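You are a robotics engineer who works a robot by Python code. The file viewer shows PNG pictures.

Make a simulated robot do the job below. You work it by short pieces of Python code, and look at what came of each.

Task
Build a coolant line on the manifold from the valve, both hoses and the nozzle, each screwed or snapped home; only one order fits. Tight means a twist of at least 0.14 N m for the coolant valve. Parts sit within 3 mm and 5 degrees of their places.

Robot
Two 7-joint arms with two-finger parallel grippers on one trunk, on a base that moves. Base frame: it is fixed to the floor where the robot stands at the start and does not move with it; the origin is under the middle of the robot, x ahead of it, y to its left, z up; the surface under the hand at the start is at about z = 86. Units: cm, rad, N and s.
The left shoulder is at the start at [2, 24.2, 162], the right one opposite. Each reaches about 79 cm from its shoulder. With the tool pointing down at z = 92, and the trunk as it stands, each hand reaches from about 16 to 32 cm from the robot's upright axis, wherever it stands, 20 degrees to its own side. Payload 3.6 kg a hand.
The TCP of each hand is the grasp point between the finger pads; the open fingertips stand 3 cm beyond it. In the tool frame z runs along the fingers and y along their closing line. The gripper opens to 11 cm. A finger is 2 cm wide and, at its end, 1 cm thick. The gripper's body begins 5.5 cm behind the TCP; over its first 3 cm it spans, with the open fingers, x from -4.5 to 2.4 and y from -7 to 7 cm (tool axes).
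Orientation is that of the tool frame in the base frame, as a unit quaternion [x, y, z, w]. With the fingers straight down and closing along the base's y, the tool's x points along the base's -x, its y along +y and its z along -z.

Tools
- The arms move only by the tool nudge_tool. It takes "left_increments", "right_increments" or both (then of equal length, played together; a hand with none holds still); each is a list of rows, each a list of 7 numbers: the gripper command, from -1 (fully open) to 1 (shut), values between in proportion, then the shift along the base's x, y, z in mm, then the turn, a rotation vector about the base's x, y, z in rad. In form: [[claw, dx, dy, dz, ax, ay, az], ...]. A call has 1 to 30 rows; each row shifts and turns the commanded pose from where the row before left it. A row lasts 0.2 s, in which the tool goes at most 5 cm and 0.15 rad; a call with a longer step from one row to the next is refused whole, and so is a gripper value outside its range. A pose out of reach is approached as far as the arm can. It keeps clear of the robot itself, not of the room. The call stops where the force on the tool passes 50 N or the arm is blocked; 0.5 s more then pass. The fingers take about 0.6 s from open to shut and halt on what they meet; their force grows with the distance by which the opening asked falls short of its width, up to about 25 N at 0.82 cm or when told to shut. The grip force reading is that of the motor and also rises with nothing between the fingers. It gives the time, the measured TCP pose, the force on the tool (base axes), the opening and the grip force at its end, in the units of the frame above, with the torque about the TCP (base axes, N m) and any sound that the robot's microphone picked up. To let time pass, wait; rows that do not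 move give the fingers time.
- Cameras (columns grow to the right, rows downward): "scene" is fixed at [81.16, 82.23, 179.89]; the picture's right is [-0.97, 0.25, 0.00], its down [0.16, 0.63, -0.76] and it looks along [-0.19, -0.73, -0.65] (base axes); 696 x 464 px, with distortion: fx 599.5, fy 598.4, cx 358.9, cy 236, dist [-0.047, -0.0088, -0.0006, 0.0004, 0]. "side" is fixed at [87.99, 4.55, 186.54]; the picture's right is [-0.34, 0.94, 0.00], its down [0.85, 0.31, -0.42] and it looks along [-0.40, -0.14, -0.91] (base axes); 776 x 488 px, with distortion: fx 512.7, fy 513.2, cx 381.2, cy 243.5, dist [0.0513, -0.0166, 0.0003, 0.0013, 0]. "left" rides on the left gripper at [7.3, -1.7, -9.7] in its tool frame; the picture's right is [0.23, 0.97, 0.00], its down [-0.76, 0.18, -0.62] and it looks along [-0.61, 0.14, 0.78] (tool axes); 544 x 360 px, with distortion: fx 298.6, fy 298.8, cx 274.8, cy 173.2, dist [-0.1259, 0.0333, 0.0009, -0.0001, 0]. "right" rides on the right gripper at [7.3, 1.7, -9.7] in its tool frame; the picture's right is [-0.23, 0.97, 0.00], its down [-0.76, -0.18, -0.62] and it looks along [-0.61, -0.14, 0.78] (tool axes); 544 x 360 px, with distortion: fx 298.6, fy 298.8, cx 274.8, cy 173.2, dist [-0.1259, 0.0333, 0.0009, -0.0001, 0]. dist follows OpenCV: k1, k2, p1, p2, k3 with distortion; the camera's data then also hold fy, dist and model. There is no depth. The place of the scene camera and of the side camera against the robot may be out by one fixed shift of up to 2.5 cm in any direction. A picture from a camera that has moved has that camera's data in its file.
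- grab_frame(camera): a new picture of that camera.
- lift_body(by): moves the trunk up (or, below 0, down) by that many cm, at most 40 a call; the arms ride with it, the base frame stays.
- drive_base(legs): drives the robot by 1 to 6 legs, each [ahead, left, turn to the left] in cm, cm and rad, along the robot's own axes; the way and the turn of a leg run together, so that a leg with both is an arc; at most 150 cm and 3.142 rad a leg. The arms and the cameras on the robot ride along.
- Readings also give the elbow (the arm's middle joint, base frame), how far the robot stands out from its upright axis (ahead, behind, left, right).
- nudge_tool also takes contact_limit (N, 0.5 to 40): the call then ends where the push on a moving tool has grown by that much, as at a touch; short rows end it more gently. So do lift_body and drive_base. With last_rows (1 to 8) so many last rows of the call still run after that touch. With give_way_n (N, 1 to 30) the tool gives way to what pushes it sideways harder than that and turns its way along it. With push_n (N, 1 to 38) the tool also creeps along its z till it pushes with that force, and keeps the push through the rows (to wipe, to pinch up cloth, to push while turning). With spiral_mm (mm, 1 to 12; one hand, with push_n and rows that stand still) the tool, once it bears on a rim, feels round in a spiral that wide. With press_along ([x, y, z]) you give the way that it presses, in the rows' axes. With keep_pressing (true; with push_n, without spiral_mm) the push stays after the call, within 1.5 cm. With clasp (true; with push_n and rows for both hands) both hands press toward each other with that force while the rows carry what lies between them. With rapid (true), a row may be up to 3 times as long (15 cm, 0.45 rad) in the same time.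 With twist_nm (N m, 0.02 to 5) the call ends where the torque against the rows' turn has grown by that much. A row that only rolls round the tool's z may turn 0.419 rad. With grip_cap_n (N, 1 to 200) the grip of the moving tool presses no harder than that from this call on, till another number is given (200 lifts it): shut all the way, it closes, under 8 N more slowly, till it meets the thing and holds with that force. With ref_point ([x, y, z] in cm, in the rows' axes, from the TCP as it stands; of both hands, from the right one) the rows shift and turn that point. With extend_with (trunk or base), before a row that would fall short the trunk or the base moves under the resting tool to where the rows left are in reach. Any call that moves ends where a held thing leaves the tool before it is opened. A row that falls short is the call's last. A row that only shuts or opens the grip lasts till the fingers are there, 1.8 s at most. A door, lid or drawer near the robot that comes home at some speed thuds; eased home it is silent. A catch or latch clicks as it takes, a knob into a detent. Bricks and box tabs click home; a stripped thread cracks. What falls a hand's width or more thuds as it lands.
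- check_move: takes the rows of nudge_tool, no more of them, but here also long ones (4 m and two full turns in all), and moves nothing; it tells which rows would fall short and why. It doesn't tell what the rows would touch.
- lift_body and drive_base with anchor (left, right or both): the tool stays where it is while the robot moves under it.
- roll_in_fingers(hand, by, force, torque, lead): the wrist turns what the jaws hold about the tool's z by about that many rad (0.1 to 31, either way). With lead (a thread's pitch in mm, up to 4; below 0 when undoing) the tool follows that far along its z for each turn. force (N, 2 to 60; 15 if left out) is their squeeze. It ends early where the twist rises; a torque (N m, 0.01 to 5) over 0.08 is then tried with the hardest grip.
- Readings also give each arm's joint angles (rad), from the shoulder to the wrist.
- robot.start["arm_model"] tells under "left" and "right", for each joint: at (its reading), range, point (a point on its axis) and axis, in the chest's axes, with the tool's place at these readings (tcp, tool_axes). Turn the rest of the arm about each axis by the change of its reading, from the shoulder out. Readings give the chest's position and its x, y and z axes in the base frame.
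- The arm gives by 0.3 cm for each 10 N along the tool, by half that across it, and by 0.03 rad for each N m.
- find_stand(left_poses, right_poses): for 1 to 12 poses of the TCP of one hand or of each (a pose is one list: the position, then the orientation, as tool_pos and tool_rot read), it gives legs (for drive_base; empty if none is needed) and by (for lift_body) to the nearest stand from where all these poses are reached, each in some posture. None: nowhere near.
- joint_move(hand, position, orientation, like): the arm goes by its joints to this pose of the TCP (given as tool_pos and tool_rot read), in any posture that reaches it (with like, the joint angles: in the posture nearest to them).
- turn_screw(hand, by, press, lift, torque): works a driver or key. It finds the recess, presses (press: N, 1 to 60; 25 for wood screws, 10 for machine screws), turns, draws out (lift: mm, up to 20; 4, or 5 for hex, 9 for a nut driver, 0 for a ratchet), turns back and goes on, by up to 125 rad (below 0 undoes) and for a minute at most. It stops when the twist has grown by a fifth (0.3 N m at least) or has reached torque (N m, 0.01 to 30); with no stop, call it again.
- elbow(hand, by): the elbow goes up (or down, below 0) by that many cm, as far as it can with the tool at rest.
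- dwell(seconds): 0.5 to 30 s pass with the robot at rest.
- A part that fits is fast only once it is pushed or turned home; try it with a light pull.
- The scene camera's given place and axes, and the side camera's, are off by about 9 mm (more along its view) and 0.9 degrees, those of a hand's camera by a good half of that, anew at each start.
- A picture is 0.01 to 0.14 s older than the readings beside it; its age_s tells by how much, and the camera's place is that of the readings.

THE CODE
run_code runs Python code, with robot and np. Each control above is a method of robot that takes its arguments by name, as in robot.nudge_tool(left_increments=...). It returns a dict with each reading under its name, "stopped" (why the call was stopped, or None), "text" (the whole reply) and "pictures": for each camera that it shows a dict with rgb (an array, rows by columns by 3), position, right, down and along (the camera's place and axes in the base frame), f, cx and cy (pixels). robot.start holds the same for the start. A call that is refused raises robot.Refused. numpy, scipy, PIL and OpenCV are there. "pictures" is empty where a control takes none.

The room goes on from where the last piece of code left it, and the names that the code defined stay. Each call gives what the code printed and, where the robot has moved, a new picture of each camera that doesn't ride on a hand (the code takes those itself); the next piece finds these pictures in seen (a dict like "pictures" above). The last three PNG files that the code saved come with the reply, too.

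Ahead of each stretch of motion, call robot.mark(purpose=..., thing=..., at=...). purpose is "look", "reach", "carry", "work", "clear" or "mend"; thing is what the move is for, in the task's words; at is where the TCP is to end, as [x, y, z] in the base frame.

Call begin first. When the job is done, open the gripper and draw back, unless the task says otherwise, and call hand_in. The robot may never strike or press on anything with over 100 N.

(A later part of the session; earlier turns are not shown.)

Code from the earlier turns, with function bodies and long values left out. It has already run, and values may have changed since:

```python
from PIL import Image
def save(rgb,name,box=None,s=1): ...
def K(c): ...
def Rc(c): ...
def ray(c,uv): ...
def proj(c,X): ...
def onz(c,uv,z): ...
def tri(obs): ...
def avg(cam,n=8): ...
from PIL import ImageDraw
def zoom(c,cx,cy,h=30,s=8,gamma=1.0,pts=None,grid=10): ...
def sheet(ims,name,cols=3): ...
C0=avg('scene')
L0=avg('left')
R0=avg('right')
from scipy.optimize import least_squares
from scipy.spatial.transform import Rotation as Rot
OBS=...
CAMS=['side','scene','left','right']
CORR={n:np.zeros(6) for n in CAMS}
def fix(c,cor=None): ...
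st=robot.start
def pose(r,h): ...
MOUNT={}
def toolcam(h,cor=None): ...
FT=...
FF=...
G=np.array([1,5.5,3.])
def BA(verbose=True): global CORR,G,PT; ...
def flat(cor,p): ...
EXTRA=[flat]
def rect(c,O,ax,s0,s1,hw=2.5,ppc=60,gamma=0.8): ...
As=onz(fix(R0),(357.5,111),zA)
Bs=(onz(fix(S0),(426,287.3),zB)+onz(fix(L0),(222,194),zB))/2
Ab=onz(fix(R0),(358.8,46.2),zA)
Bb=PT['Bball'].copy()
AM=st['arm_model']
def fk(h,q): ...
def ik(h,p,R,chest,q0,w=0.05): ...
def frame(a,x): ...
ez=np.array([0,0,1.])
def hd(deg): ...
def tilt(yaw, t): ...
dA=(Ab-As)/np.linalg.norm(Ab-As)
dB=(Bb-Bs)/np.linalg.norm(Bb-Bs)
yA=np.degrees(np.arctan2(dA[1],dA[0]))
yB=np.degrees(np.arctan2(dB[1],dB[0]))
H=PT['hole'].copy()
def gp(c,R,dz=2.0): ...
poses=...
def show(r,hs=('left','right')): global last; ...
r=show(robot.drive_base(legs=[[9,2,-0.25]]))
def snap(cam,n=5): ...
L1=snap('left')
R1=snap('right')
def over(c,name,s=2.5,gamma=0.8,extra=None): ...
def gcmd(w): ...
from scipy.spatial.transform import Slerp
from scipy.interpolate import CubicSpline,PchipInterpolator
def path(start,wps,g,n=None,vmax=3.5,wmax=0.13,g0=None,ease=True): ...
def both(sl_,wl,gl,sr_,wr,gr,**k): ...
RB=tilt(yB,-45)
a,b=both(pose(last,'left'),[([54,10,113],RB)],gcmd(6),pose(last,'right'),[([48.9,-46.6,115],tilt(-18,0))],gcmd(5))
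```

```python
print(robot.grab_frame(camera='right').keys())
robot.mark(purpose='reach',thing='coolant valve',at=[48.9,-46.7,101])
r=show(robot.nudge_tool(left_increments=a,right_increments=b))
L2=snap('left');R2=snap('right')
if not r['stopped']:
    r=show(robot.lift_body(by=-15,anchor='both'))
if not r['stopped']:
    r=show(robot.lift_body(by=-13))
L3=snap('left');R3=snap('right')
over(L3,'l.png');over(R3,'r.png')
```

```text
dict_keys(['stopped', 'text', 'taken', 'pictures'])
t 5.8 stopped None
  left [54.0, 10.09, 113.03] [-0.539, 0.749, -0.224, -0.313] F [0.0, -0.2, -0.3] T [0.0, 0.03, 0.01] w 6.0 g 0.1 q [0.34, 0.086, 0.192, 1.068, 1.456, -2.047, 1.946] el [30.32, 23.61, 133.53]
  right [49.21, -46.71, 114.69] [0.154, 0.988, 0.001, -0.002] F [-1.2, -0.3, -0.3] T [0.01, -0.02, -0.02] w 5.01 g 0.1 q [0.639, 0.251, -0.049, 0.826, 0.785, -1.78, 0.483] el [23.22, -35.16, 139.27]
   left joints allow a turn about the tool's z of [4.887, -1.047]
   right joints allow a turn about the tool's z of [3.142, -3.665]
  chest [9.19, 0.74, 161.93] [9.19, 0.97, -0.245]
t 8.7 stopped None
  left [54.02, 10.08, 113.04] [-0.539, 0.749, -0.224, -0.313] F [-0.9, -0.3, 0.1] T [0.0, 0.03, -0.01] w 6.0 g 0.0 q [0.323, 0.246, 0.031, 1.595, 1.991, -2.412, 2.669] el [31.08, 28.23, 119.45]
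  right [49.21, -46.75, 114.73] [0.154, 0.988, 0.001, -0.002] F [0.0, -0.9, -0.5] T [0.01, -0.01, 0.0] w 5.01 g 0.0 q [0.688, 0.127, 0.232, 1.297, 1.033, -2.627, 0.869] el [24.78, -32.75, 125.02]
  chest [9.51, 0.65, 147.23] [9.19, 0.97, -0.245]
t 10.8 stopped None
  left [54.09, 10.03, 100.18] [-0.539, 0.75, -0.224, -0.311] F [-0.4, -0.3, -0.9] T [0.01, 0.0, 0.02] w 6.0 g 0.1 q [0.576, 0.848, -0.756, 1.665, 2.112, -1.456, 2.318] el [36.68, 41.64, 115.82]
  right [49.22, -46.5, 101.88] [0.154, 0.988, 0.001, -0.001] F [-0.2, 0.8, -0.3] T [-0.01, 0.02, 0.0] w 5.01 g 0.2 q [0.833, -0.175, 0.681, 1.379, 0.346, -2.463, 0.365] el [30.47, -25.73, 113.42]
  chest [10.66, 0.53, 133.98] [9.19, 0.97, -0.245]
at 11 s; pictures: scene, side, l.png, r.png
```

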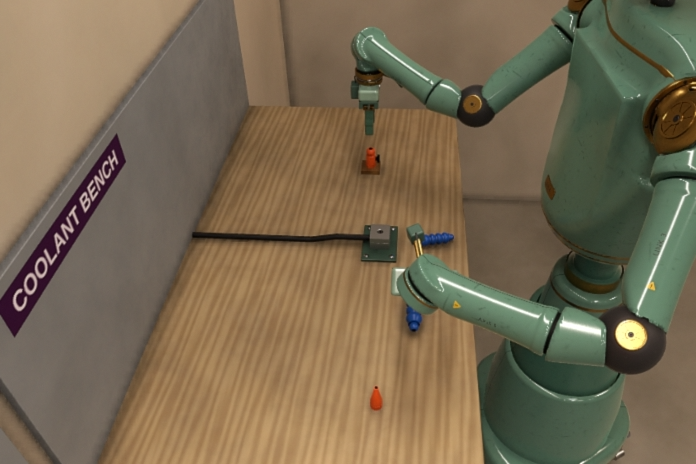

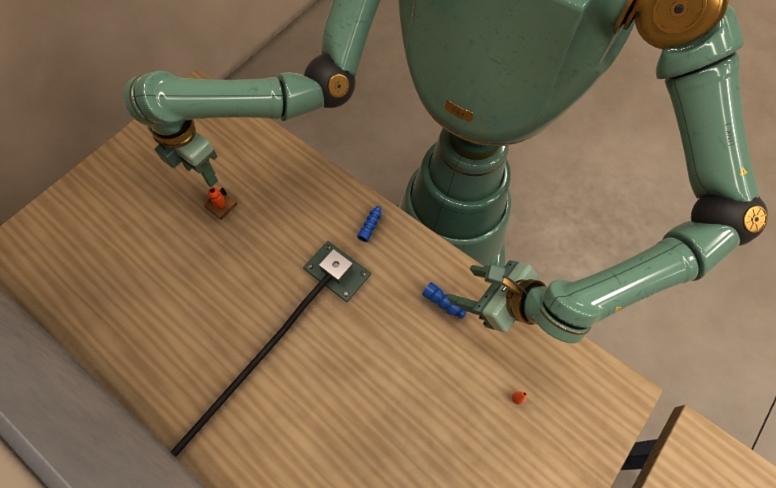

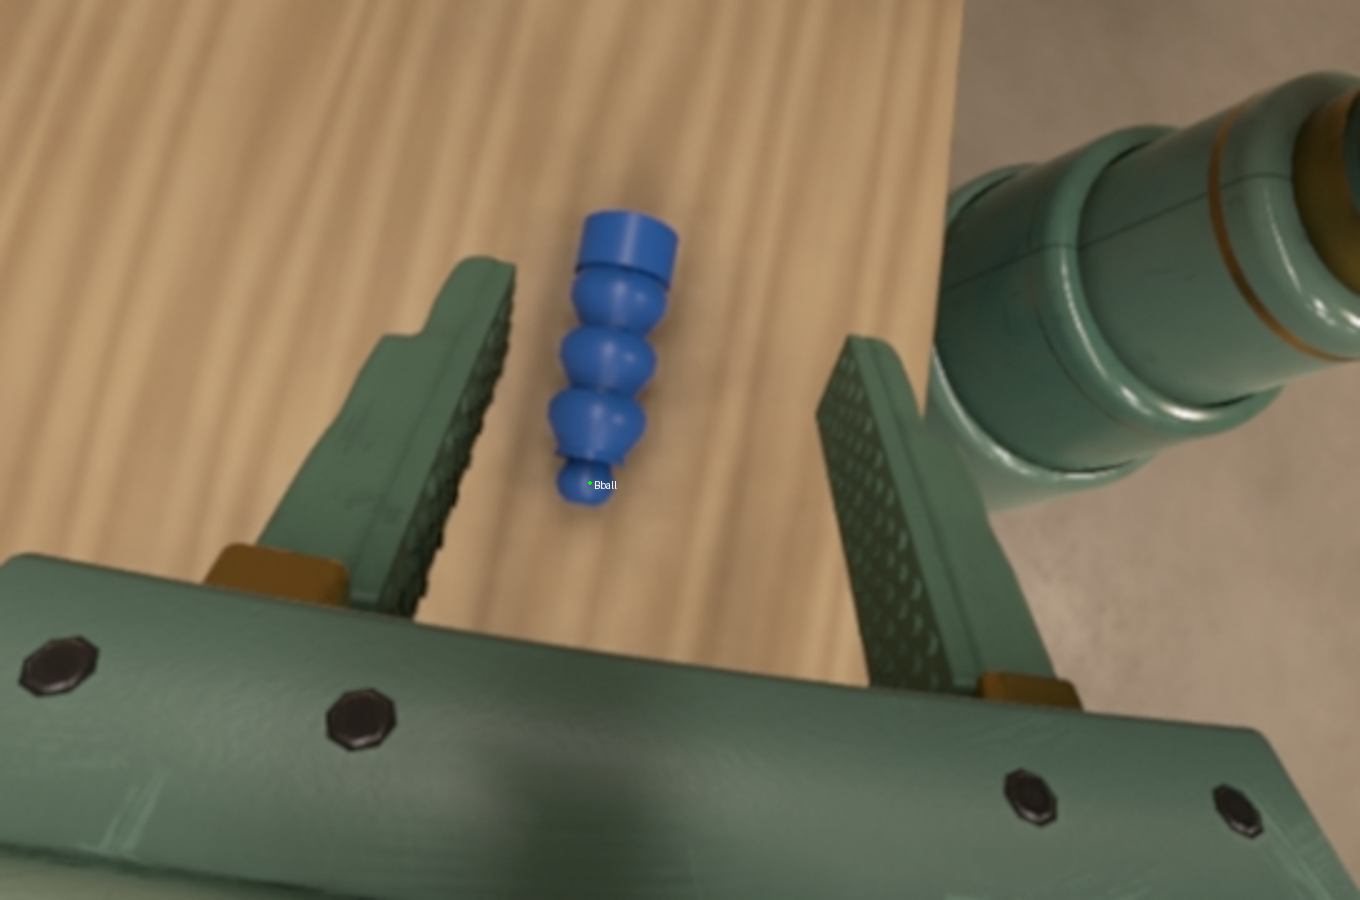

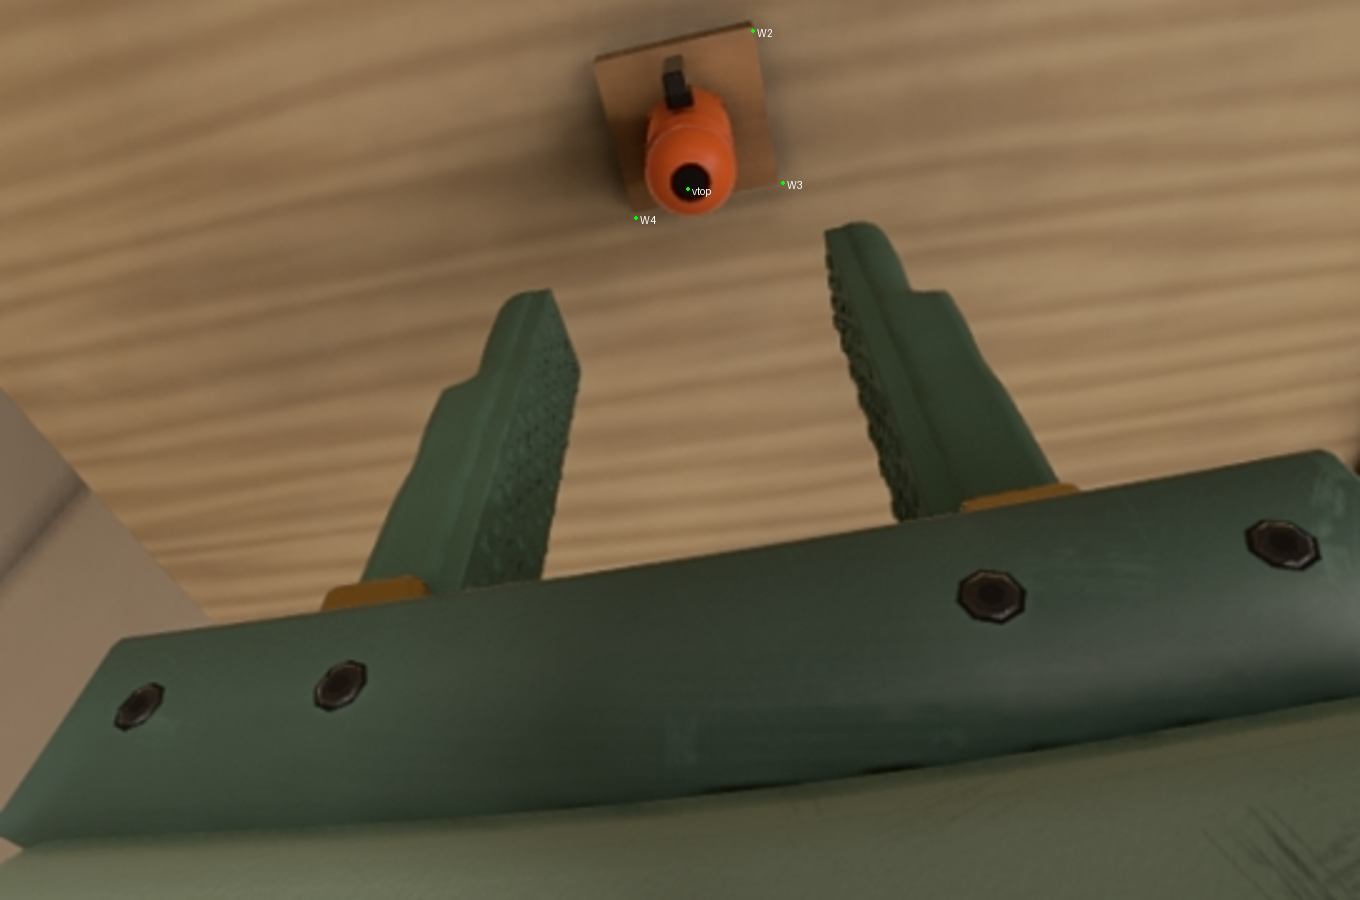

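```python
def zp(c,key,h=40,s=6,keys=None,gamma=0.8):
    X=PT[key] if isinstance(key,str) else key
    m=proj(fix(c),X); return zoom(c,m[0],m[1],h,s,gamma)
sheet([zp(R1,[48.9,-46.6,89]),zp(R2,[48.9,-46.6,89]),zp(R3,[48.9,-46.6,89],48,5),zp(R1,'S1',48,5),zp(R1,'S2',30,8),zp(L1,'B2',48,5)],'a.png')
sheet([zp(L1,'Aball',30,8),zp(L1,'Bball',30,8),zp(L2,'Bball',30,8),zp(L3,'Bball',30,8)],'b.png',2)
over(L2,'l.png',1.5);over(R2,'r.png',1.5);sheet([Image.open('l.png'),Image.open('r.png')],'c.png',2)
import os; os.remove('l.png');os.remove('r.png')
for h,c in (('left',L2),('right',R2),('left',L3),('right',R3)):
    p,R=pose(c['r'],h); print(R.inv().apply(c['position']-p))
```

```text
[ 7.391 -1.83  -9.723]
[ 7.498  1.83  -9.776]
[ 7.382 -1.766 -9.731]
[ 7.443  1.623 -9.5  ]
at 11 s; pictures: a.png, b.png, c.png
```

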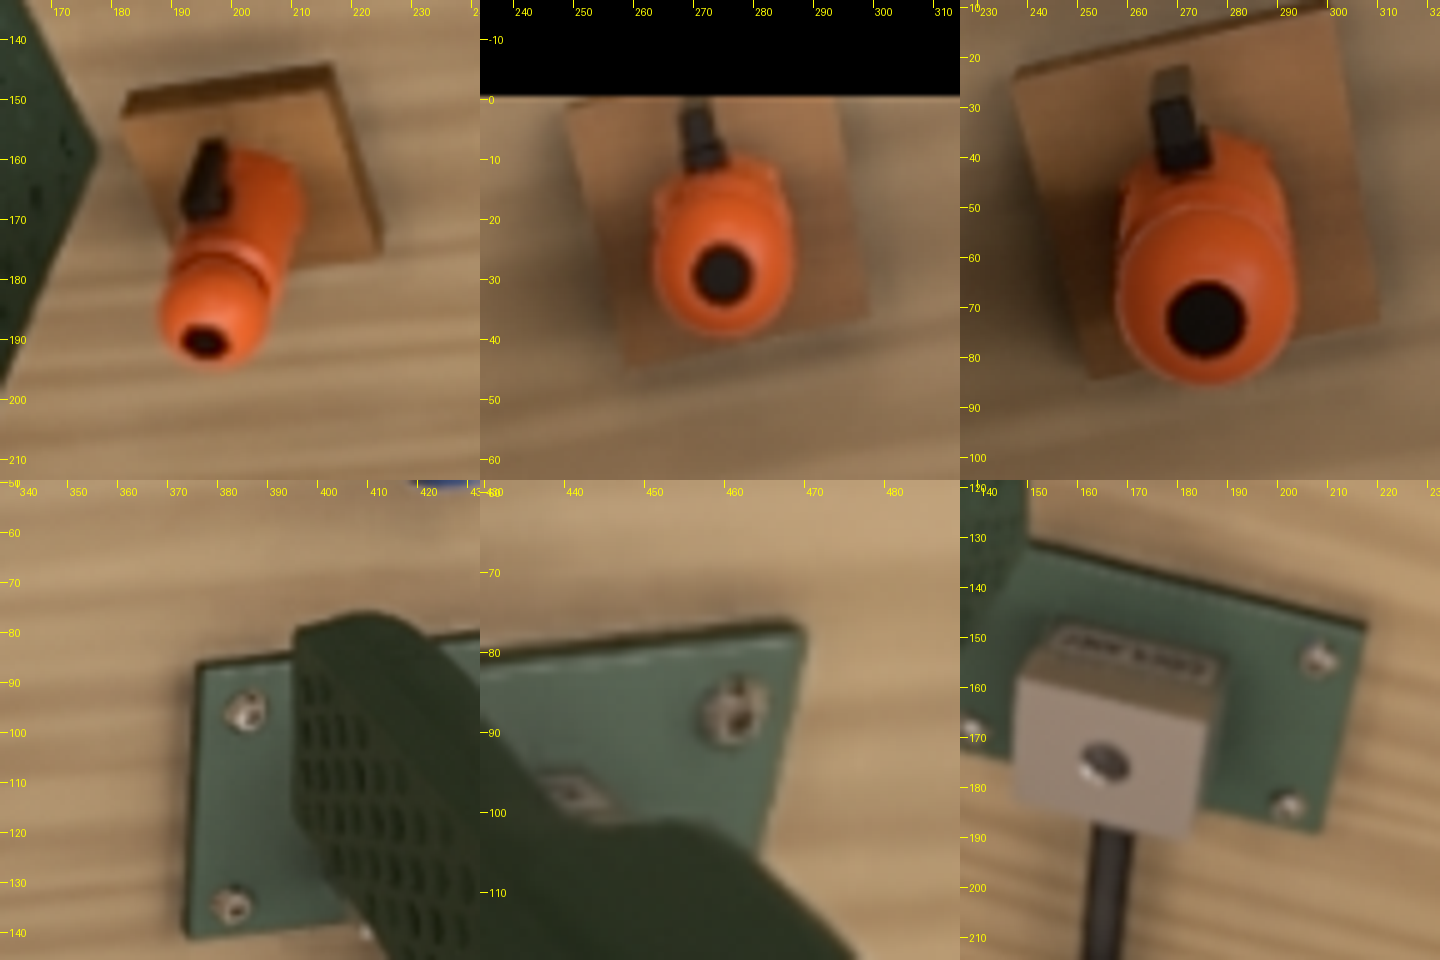

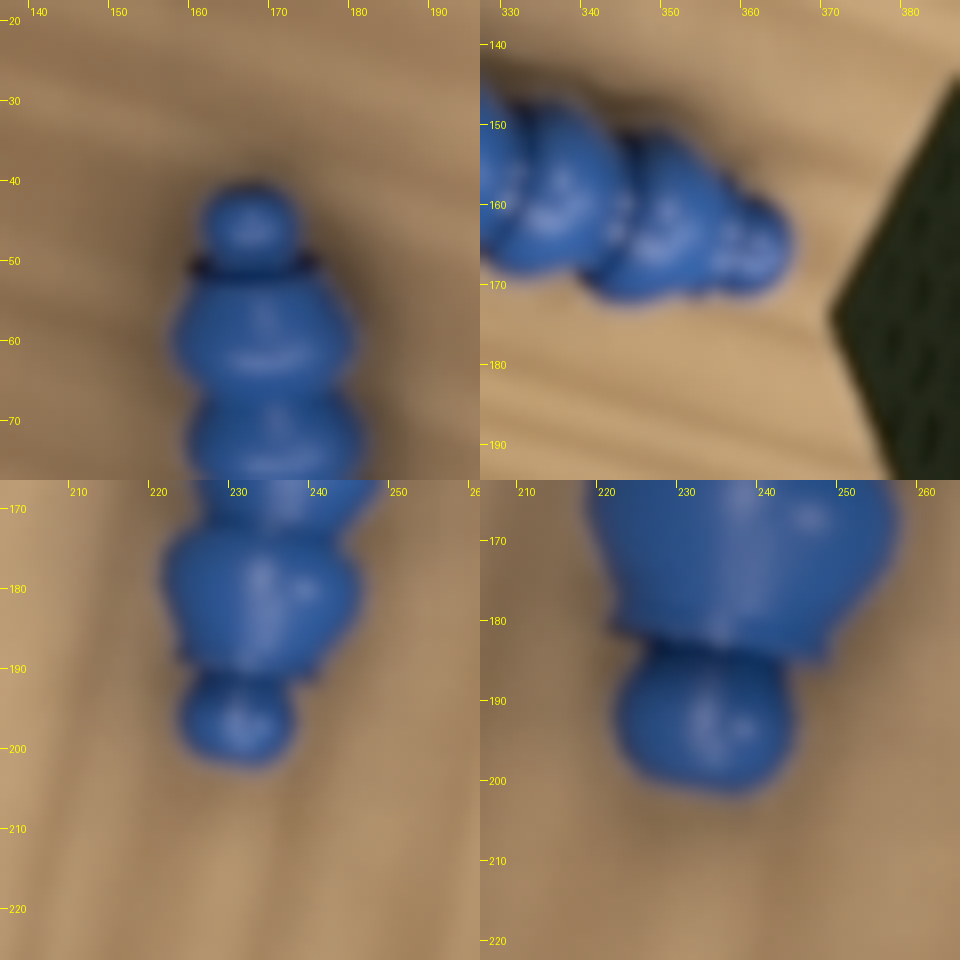

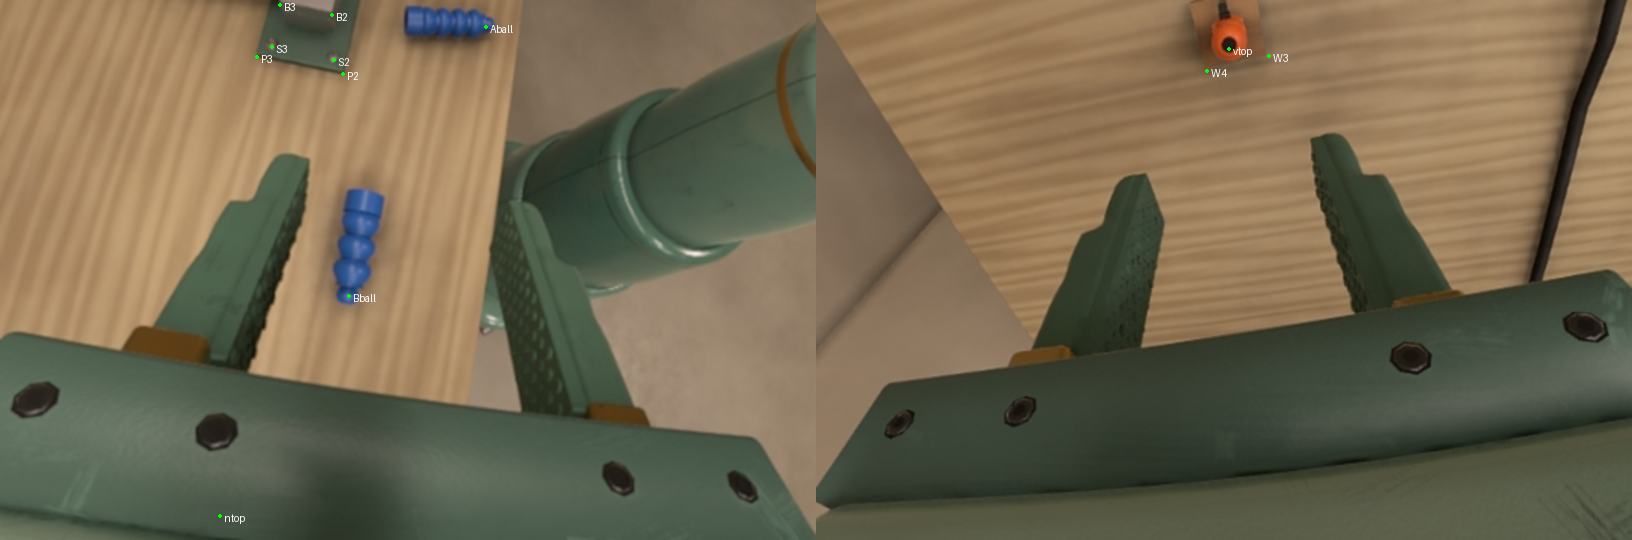

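```python
MOUNT['left']=(np.array([7.33,-1.72,-9.7]),MOUNT['left'][1]);MOUNT['right']=(np.array([7.33,1.72,-9.7]),MOUNT['right'][1])
L0['r']=st;R0['r']=st
def add(c,**k):
    for n,uv in k.items():
        OBS[n]=[o for o in OBS.get(n,[]) if o[0] is not c]+[(c,uv)]
add(R1,vtop=(195.6,190.5),W1=(181.6,153.2),W2=(216.2,148.5),W3=(225,175.6),S1=(385.8,95.8),S4=(382.8,134.5),P1=(376.8,87.6),P4=(374.3,141.3),S2=(461.2,87.6),P2=(470.2,77.8))
add(R2,vtop=(274.8,29.3),W1=(248.8,1.6),W3=(299.6,36.4),W4=(258.8,45))
add(R3,vtop=(275.6,72.5),W1=(237,24.6),W2=(299.6,10),W3=(310.6,72.7),W4=(252.5,84.6))
add(L1,hole=(165.3,175.3),B1=(148.4,157.5),B2=(185.8,166.7),B3=(182.7,190.5),B4=(147,182),S2=(208.3,154.3),S3=(202,183.3),P2=(217.7,148.6),P3=(208.6,189.3),Aball=(167.7,46.3),Bball=(360,165))
add(L2,Bball=(231.2,196)); add(L3,Bball=(233.6,192))
def fix(c,cor=None,off=None):
    p=(cor or CORR)[c['name']]; R=Rc(c)
    d=dict(c); d['position']=np.array(c['position'])+R.T@p[:3]+(c.get('off',0) if off is None else off)
    R2=Rot.from_rotvec(p[3:]).as_matrix().T@R
    d['right'],d['down'],d['along']=R2; return d
def toolcam(h,cor=None,c=None):
    c=dict(c or (L0 if h=='left' else R0)); c['off']=0; c['position']=MOUNT[h][0]; c['right'],c['down'],c['along']=MOUNT[h][1]; return fix(c,cor)
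def tcp_of(c):
    h=c['name']; R=Rot.from_matrix(Rc(c).T@MOUNT[h][1]); return c['position']+c.get('off',0)-R.apply(MOUNT[h][0]),R
def off0(c):
    h=c['name']; p,R=pose(c['r'],h); return (p+R.apply(MOUNT[h][0])-c['position'])*0.4
def BA(keys=None):
    global CORR,PT,G
    names=[n for n in OBS if len(OBS[n])>1]; X0=[tri([(fix(c),uv) for c,uv in OBS[n]])[0] for n in names]
    hp=list({id(c):c for n in names for c,_ in OBS[n] if c['name'] in('left','right')}.values())
    o0=[off0(c) for c in hp]; k0=24+3*len(names)
    x0=np.concatenate([CORR[n] for n in CAMS]+X0+o0+[G])
    def res(x):
        cor={n:x[6*i:6*i+6] for i,n in enumerate(CAMS)}; r=[]; g=x[-3:]
        for n in CAMS:
            s_t,sr=(1.3,0.012) if n in('side','scene') else (0.35,0.007)
            r+=list(cor[n][:3]/s_t)+list(cor[n][3:]/sr)
        r+=list((g-[1,5.5,3])/[0.1,0.2,0.15])
        cache={}
        for i,c in enumerate(hp):
            o=x[k0+3*i:k0+3*i+3]; cache[id(c)]=fix(c,cor,o); r+=list((o-o0[i])/0.07)
        for i,n in enumerate(names):
            X=x[24+3*i:27+3*i]
            for c,uv in OBS[n]:
                if id(c) not in cache: cache[id(c)]=fix(c,cor)
                r+=list((proj(cache[id(c)],X)-uv)/(0.35 if c['name'] in('side','scene') else 0.5))
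        for h in FT:
            tc=toolcam(h,cor)
            for X,uv in FT[h]: r+=list((proj(tc,np.sign(X)*g)-uv)/0.5)
        for c,h,sg,uv in FF:
            p,R=pose(st,h); r+=list((proj(cache[id(c)],p+R.apply(g*[sg[0],sg[1],1]))-uv)/0.9)
        pts={n:x[24+3*i:27+3*i] for i,n in enumerate(names)}
        for f in EXTRA: r+=list(f(cor,pts))
        return np.array(r)
    s=least_squares(res,x0,loss='soft_l1',f_scale=2,max_nfev=25); x=s.x
    CORR={n:x[6*i:6*i+6] for i,n in enumerate(CAMS)}; G=x[-3:]
    for i,c in enumerate(hp): c['off']=x[k0+3*i:k0+3*i+3]
    PT={n:x[24+3*i:27+3*i] for i,n in enumerate(names)}
    sd=np.sqrt(np.diag(np.linalg.inv(s.jac.T@s.jac)))
    print('cost',s.cost,len(s.fun),'G',G,sd[-3:])
    for i,n in enumerate(CAMS): print(n,CORR[n][:3],np.degrees(CORR[n][3:]))
    for c in hp: print(c['name'],'off',c['off'],'tcp-reading',tcp_of(c)[0]-pose(c['r'],c['name'])[0])
    for i,n in enumerate(names):
        if keys is None or n in keys: print(n,PT[n],sd[24+3*i:27+3*i].round(2),'maxres',max(np.abs(proj(fix(c),PT[n])-uv).max() for c,uv in OBS[n]).round(1))
BA()
p,R=tcp_of(R3); print('valve in tool',R.inv().apply(PT['vtop']-p),PT['vtop']-p)
V=PT['vtop']*[1,1,0]+[0,0,86]
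sheet([rect(R1,V,[0,0,1],-2,9,3),rect(C0,V,[0,0,1],-2,9,3),zp(R1,[48.9,-46.6,90],24,14,gamma=0.7)],'a.png',3)
```

```text
cost 33.34738967647872 283 G [0.96  5.639 2.975] [0.012 0.041 0.108]
side [0.692 0.951 0.521] [-0.483 -0.132 -0.074]
scene [-1.154  0.276 -0.199] [-0.721 -0.978  0.709]
left [ 0.289 -0.303  0.542] [-0.03  -0.191 -0.169]
right [-0.179  0.536  0.308] [ 0.116  0.176 -0.171]
right off [ 0.028  0.044 -0.094] tcp-reading [ 0.028  0.074 -0.034]
left off [-0.024 -0.072 -0.019] tcp-reading [ 0.016 -0.007  0.032]
right off [ 0.097 -0.052  0.09 ] tcp-reading [-0.049 -0.004 -0.098]
left off [-0.104  0.034 -0.003] tcp-reading [0.076 0.044 0.067]
right off [ 0.082 -0.032 -0.032] tcp-reading [-0.047  0.105  0.051]
right off [ 0.032 -0.017  0.084] tcp-reading [-0.087 -0.096 -0.095]
left off [-0.03   0.01  -0.024] tcp-reading [ 0.075 -0.039  0.033]
left off [-0.068  0.016 -0.022] tcp-reading [-0.033 -0.019  0.038]
hole [ 54.689 -16.879  89.971] [0.07 0.07 0.12] maxres 0.3
S1 [ 50.497 -20.51   86.788] [0.07 0.07 0.13] maxres 0.4
S2 [ 53.537 -11.342  86.804] [0.07 0.07 0.13] maxres 0.4
S3 [ 58.864 -13.127  86.805] [0.08 0.08 0.13] maxres 0.4
S4 [ 55.835 -22.359  86.797] [0.08 0.08 0.13] maxres 0.2
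P1 [ 49.021 -21.243  86.614] [0.07 0.07 0.13] maxres 0.2
P2 [52.82  -9.961 86.595] [0.07 0.07 0.13] maxres 0.6
P3 [ 60.309 -12.415  86.609] [0.08 0.08 0.13] maxres 0.3
P4 [ 56.526 -23.72   86.622] [0.08 0.08 0.13] maxres 0.5
B1 [ 51.76  -18.512  89.958] [0.07 0.07 0.12] maxres 0.3
B2 [ 53.345 -13.735  89.96 ] [0.07 0.07 0.12] maxres 0.2
B3 [ 57.56  -15.103  89.955] [0.07 0.08 0.12] maxres 0.2
B4 [ 55.959 -19.908  89.956] [0.07 0.08 0.12] maxres 0.2
vtop [ 48.919 -46.573  92.638] [0.07 0.07 0.15] maxres 0.5
ntop [66.725 24.252 91.421] [0.12 0.12 0.22] maxres 0.1
Aball [ 38.571 -13.627  87.331] [0.06 0.07 0.14] maxres 0.6
Bball [55.144  9.956 87.615] [0.06 0.08 0.15] maxres 0.5
W3 [ 52.067 -44.991  87.126] [0.08 0.08 0.15] maxres 0.9
W2 [ 47.33  -43.483  87.124] [0.08 0.07 0.15] maxres 0.6
W4 [ 50.509 -49.76   87.126] [0.08 0.08 0.15] maxres 0.2
W1 [ 45.753 -48.086  87.323] [0.08 0.08 0.22] maxres 0.1
valve in tool [ 0.214 -0.044  9.147] [-0.215  0.023 -9.147]
at 11 s; pictures: none, as the robot has not moved
```

View /workdir/runs/start0/a.png

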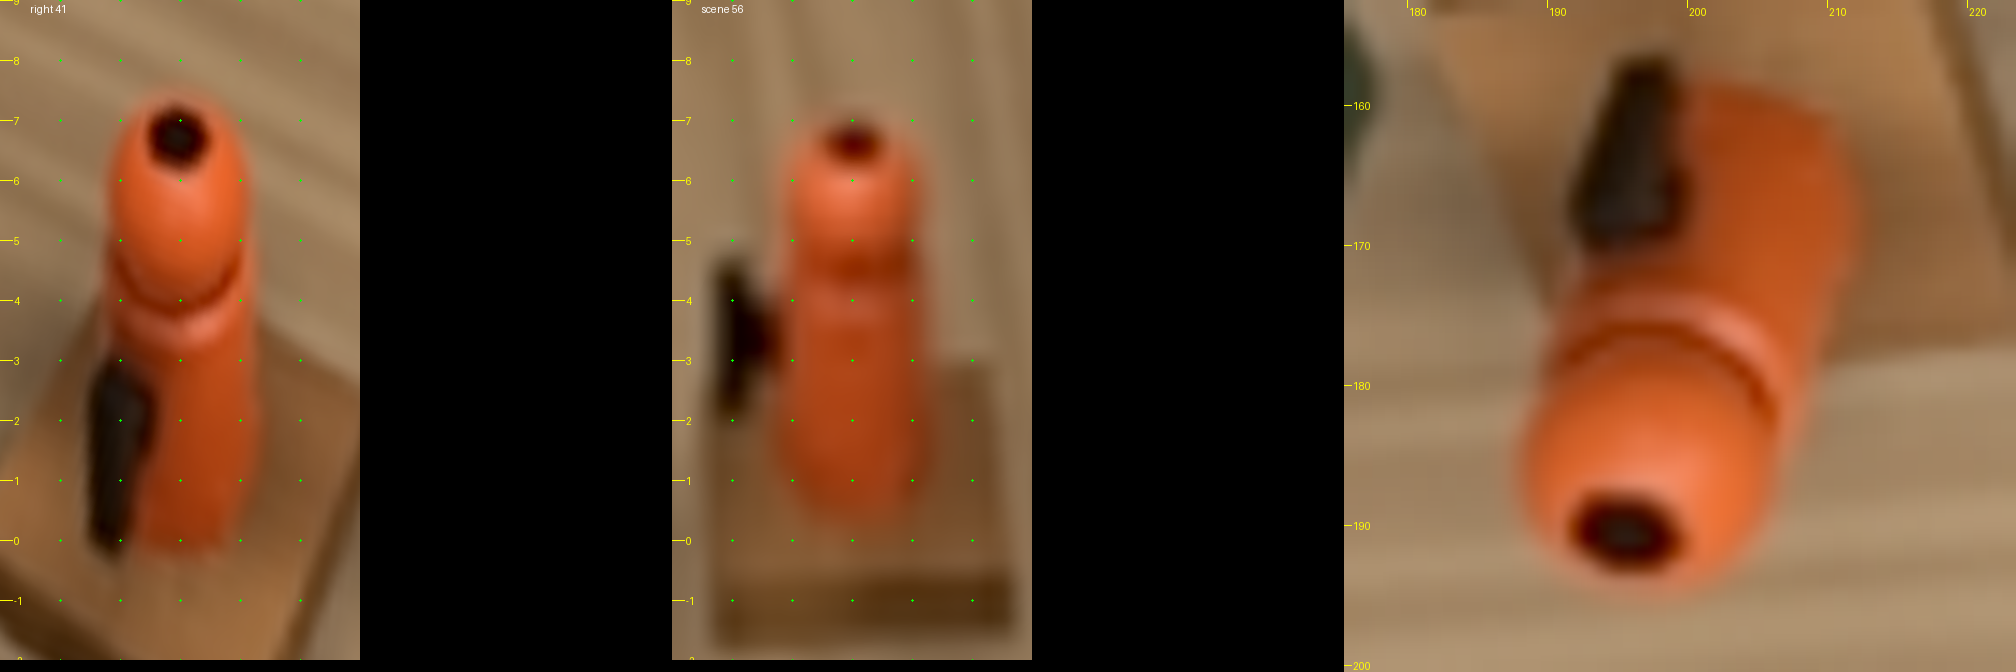

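```python
def line(d,g,n,rv=(0,0,0),ease=True):
    w=np.ones(n)
    if ease and n>=4: w[0]=w[-1]=0.4; w[1]=w[-2]=0.8
    w/=w.sum(); return [[float(g)]+[float(x) for x in np.r_[np.array(d)*10*k,np.array(rv)*k]] for k in w]
def hold(g,n=1): return [[float(g),0,0,0,0,0,0] for i in range(n)]
def mv(h,rows,**k): return show(robot.nudge_tool(**{h+'_increments':rows},**k),(h,))
cnt=0
def nm():
    global cnt; cnt+=1; return 'p%d.png'%cnt
robot.mark(purpose='reach',thing='coolant valve',at=[48.92,-46.57,91.9])
p,R=tcp_of(R3)
r=mv('right',path((p,R),[([48.92,-46.57,97],tilt(-18,0)),([48.92,-46.57,91.9],tilt(-18,0))],gcmd(5),vmax=2))
R4=snap('right'); R4['off']=off0(R4); print(tcp_of(R4)[0])
over(R4,nm())
zp(R4,'vtop',60,6).save(nm())
```

```text
t 12.5 stopped None
  right [48.78, -46.58, 91.79] [0.16, 0.987, 0.0, -0.003] F [0.4, -0.2, 0.7] T [0.02, -0.01, -0.01] w 5.01 g 0.1 q [0.679, -0.063, 0.56, 1.166, 0.344, -2.089, 0.3] el [26.68, -27.93, 110.17]
   right joints allow a turn about the tool's z of [3.491, -3.84]
  chest [10.83, 0.52, 133.94] [9.19, 0.97, -0.245]
[ 48.88  -46.593  91.809]
at 13 s; pictures: scene, side, p1.png, p2.png
```

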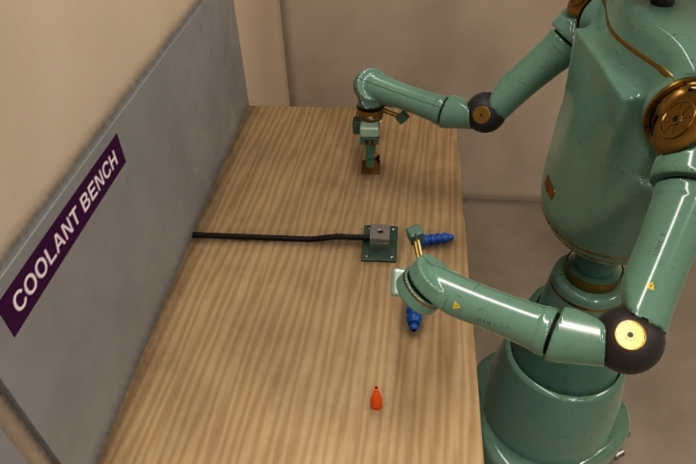

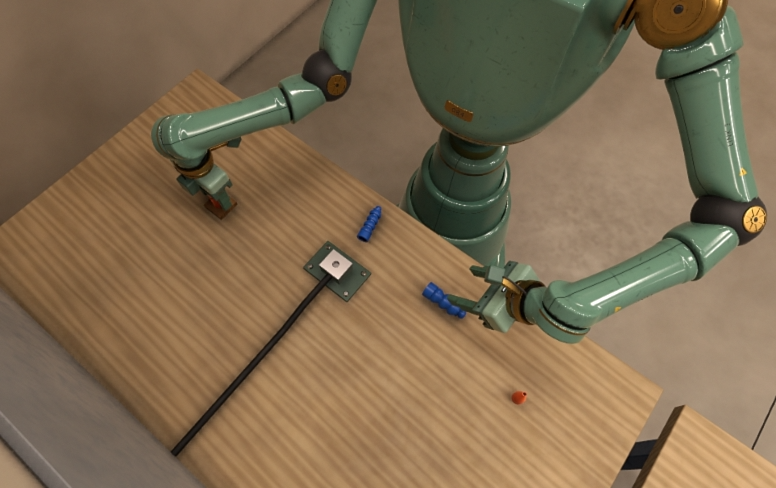

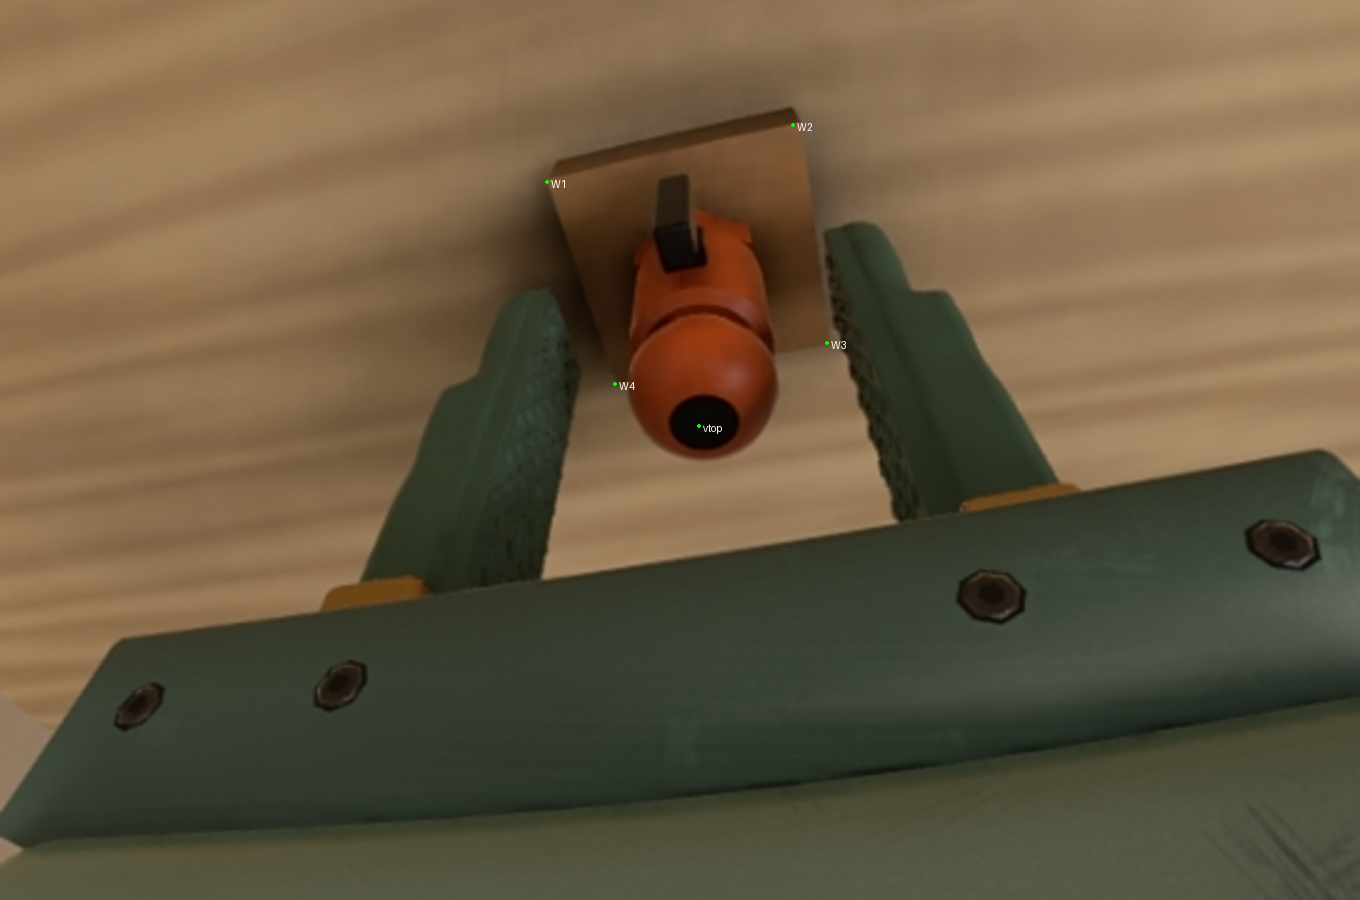

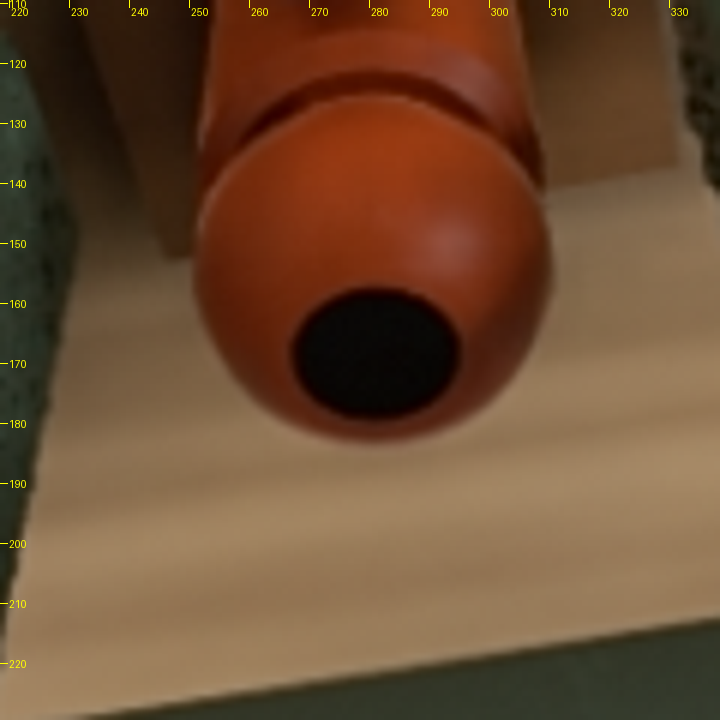

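```python
add(R4,vtop=(281,168.5),W1=(219.2,71.7),W2=(319.6,48.6),W3=(331.6,137.2),W4=(246.2,153))
BA(['vtop','hole'])
p,R=tcp_of(R4); print('valve in tool',R.inv().apply(PT['vtop']-p),PT['vtop']-p)
d=(PT['vtop']-p)*[1,1,0]
rv=(tilt(-18,0)*R.inv()).as_rotvec()
r=mv('right',line(d,gcmd(3.4),1,rv)+hold(1,2))
R5=snap('right'); R5['off']=off0(R5); print(tcp_of(R5)[0])
zoom(R5,280,130,70,6,0.7).save(nm())
H=PT['hole'].copy()
p,R=tcp_of(R5)
def vcarry(yaw):
    y0=-18
    return path((p,R),[(p+[0,0,2.5],R)],1,n=3,ease=False)+path((p+[0,0,2.5],R),[(p+[0.6,3,7.5],tilt(y0+(yaw-y0)*0.2,0)),((p+H)/2*[1,1,0]+[0.6,3,101],tilt(y0+(yaw-y0)*0.6,0)),([H[0],H[1],100],tilt(yaw,0))],1,n=27)
for yaw in (162,180):
    rows=vcarry(yaw); print(np.abs(np.array(rows)).max(0)); print(robot.check_move(right_increments=rows)['text'])
```

```text
cost 36.123092636437235 296 G [0.959 5.636 2.973] [0.012 0.04  0.107]
side [0.642 0.976 0.559] [-0.466 -0.097 -0.083]
scene [-1.142  0.29  -0.139] [-0.713 -0.978  0.706]
left [ 0.285 -0.307  0.549] [-0.046 -0.176 -0.168]
right [-0.195  0.541  0.317] [ 0.137  0.231 -0.16 ]
right off [ 0.038  0.04  -0.092] tcp-reading [ 0.038  0.07  -0.032]
left off [-0.027 -0.07  -0.017] tcp-reading [ 0.013 -0.004  0.034]
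right off [ 0.1   -0.053  0.089] tcp-reading [-0.046 -0.004 -0.098]
left off [-0.103  0.032  0.001] tcp-reading [0.077 0.042 0.071]
right off [ 0.077 -0.022 -0.032] tcp-reading [-0.052  0.114  0.05 ]
right off [0.028 0.013 0.096] tcp-reading [-0.091 -0.066 -0.082]
right off [-0.035 -0.039 -0.004] tcp-reading [ 0.102 -0.056  0.006]
left off [-0.032  0.01  -0.024] tcp-reading [ 0.074 -0.039  0.033]
left off [-0.072  0.018 -0.022] tcp-reading [-0.038 -0.017  0.038]
hole [ 54.682 -16.862  89.988] [0.07 0.07 0.12] maxres 0.3
vtop [ 48.916 -46.543  92.607] [0.06 0.05 0.14] maxres 0.5
valve in tool [-0.003  0.098 -0.812] [0.035 0.093 0.811]
t 13.8 stopped None
  right [48.98, -46.55, 91.84] [0.156, 0.988, 0.0, -0.002] F [-0.6, 0.3, -0.6] T [0.0, 0.03, 0.02] w 2.36 g 25.1 q [0.681, -0.063, 0.559, 1.166, 0.344, -2.093, 0.297] el [26.8, -28.15, 110.18]
   left_mean force [-0.19, 0.16, 0.05]
   right_mean force [0.04, -0.06, -0.09]
   right joints allow a turn about the tool's z of [3.491, -3.84]
  chest [10.83, 0.51, 133.94] [9.19, 0.97, -0.245]
[ 48.972 -46.545  91.908]
[ 1.     3.252 16.959 12.295  0.     0.     0.125]
every row is in reach
[ 1.     3.252 16.959 12.294  0.     0.     0.137]
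every row is in reach
at 14 s; pictures: scene, side, p3.png
```

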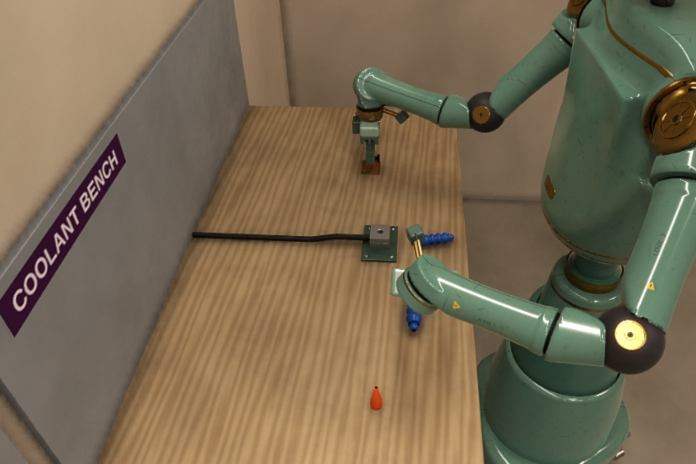

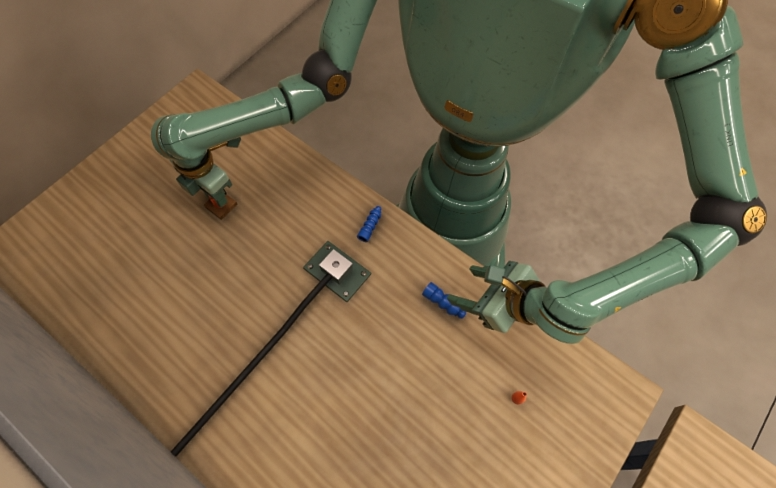

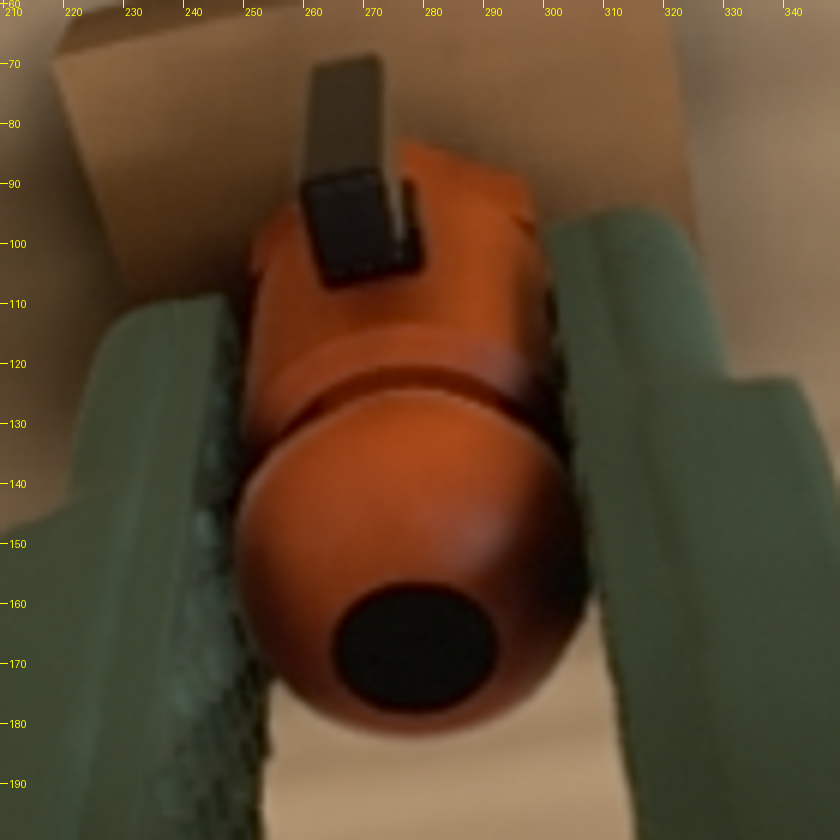

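```python
robot.mark(purpose='carry',thing='coolant valve',at=[float(H[0]),float(H[1]),96])
r=mv('right',vcarry(180))
R6=snap('right'); R6['off']=off0(R6); S6=snap('side');C6=snap('scene'); print(tcp_of(R6)[0])
over(R6,nm())
sheet([zoom(R6,280,100,100,4,0.7),zp(C6,[H[0],H[1],95],40,10),zp(S6,[H[0],H[1],95],40,10)],nm(),3)
```

```text
t 20.1 stopped None
  right [54.7, -16.61, 100.06] [1.0, 0.0, -0.003, 0.0] F [0.3, 0.4, -0.2] T [-0.01, 0.02, 0.02] w 2.36 g 24.8 q [0.672, -0.147, -0.422, 1.342, 1.206, -2.595, -1.845] el [27.6, -22.62, 110.75]
   right joints allow a turn about the tool's z of [0.698, -1.222]
  chest [10.83, 0.55, 133.98] [9.19, 0.97, -0.245]
[ 54.643 -16.617 100.104]
at 20 s; pictures: scene, side, p4.png
```

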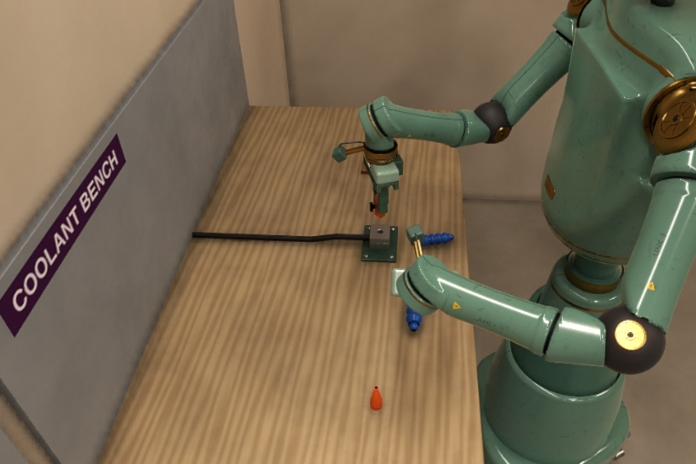

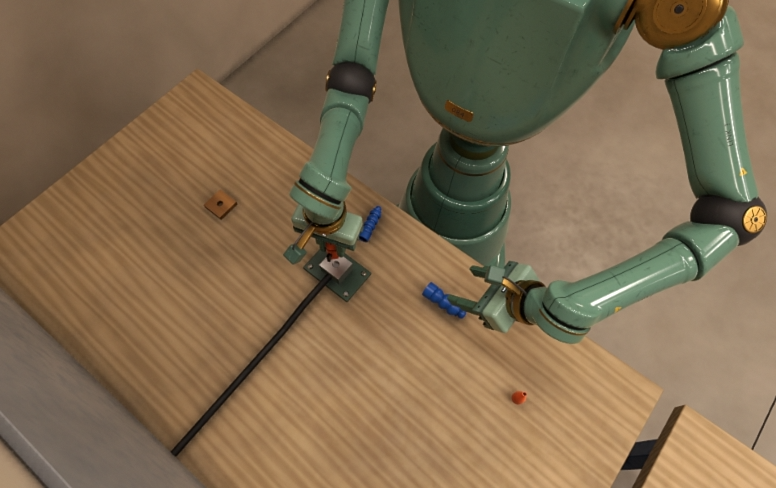

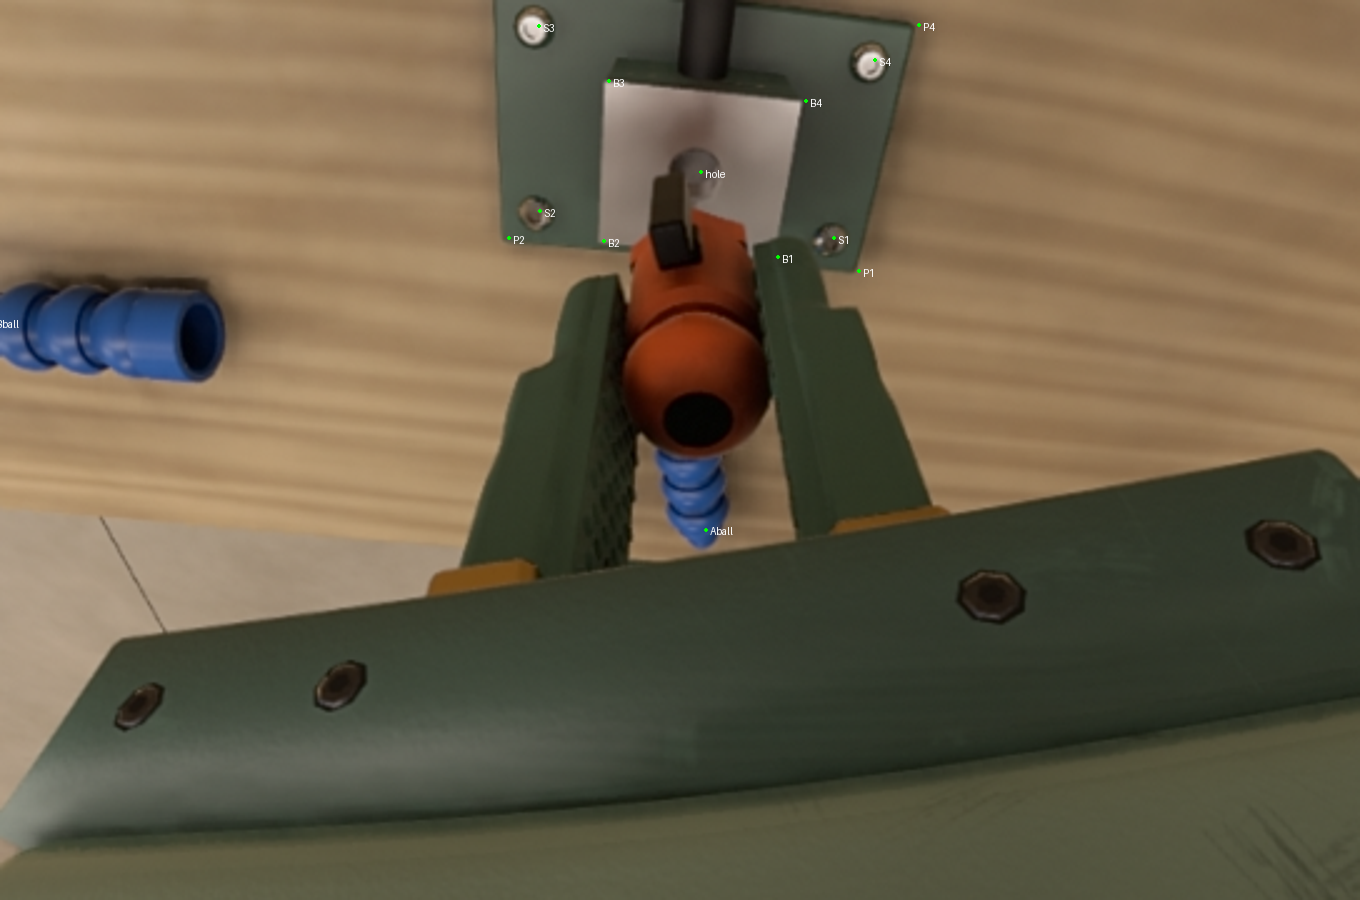

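```python
sheet([zoom(R6,280,70,60,8,0.7),zoom(R6,280,130,70,6,0.7)],nm(),2)
sheet([zp(C6,[H[0],H[1],94],30,12),zp(S6,[H[0],H[1],94],30,12),rect(C6,tcp_of(R6)[0],[0,0,1],-11,1,3)],nm(),3)
print(robot.check_move(right_increments=line([0,0,-4.2],1,2)+line([0,0,0],1,14,(0,0,-5.0),ease=False))['text'])
```

```text
every row is in reach
at 20 s; pictures: scene, side, p6.png
```

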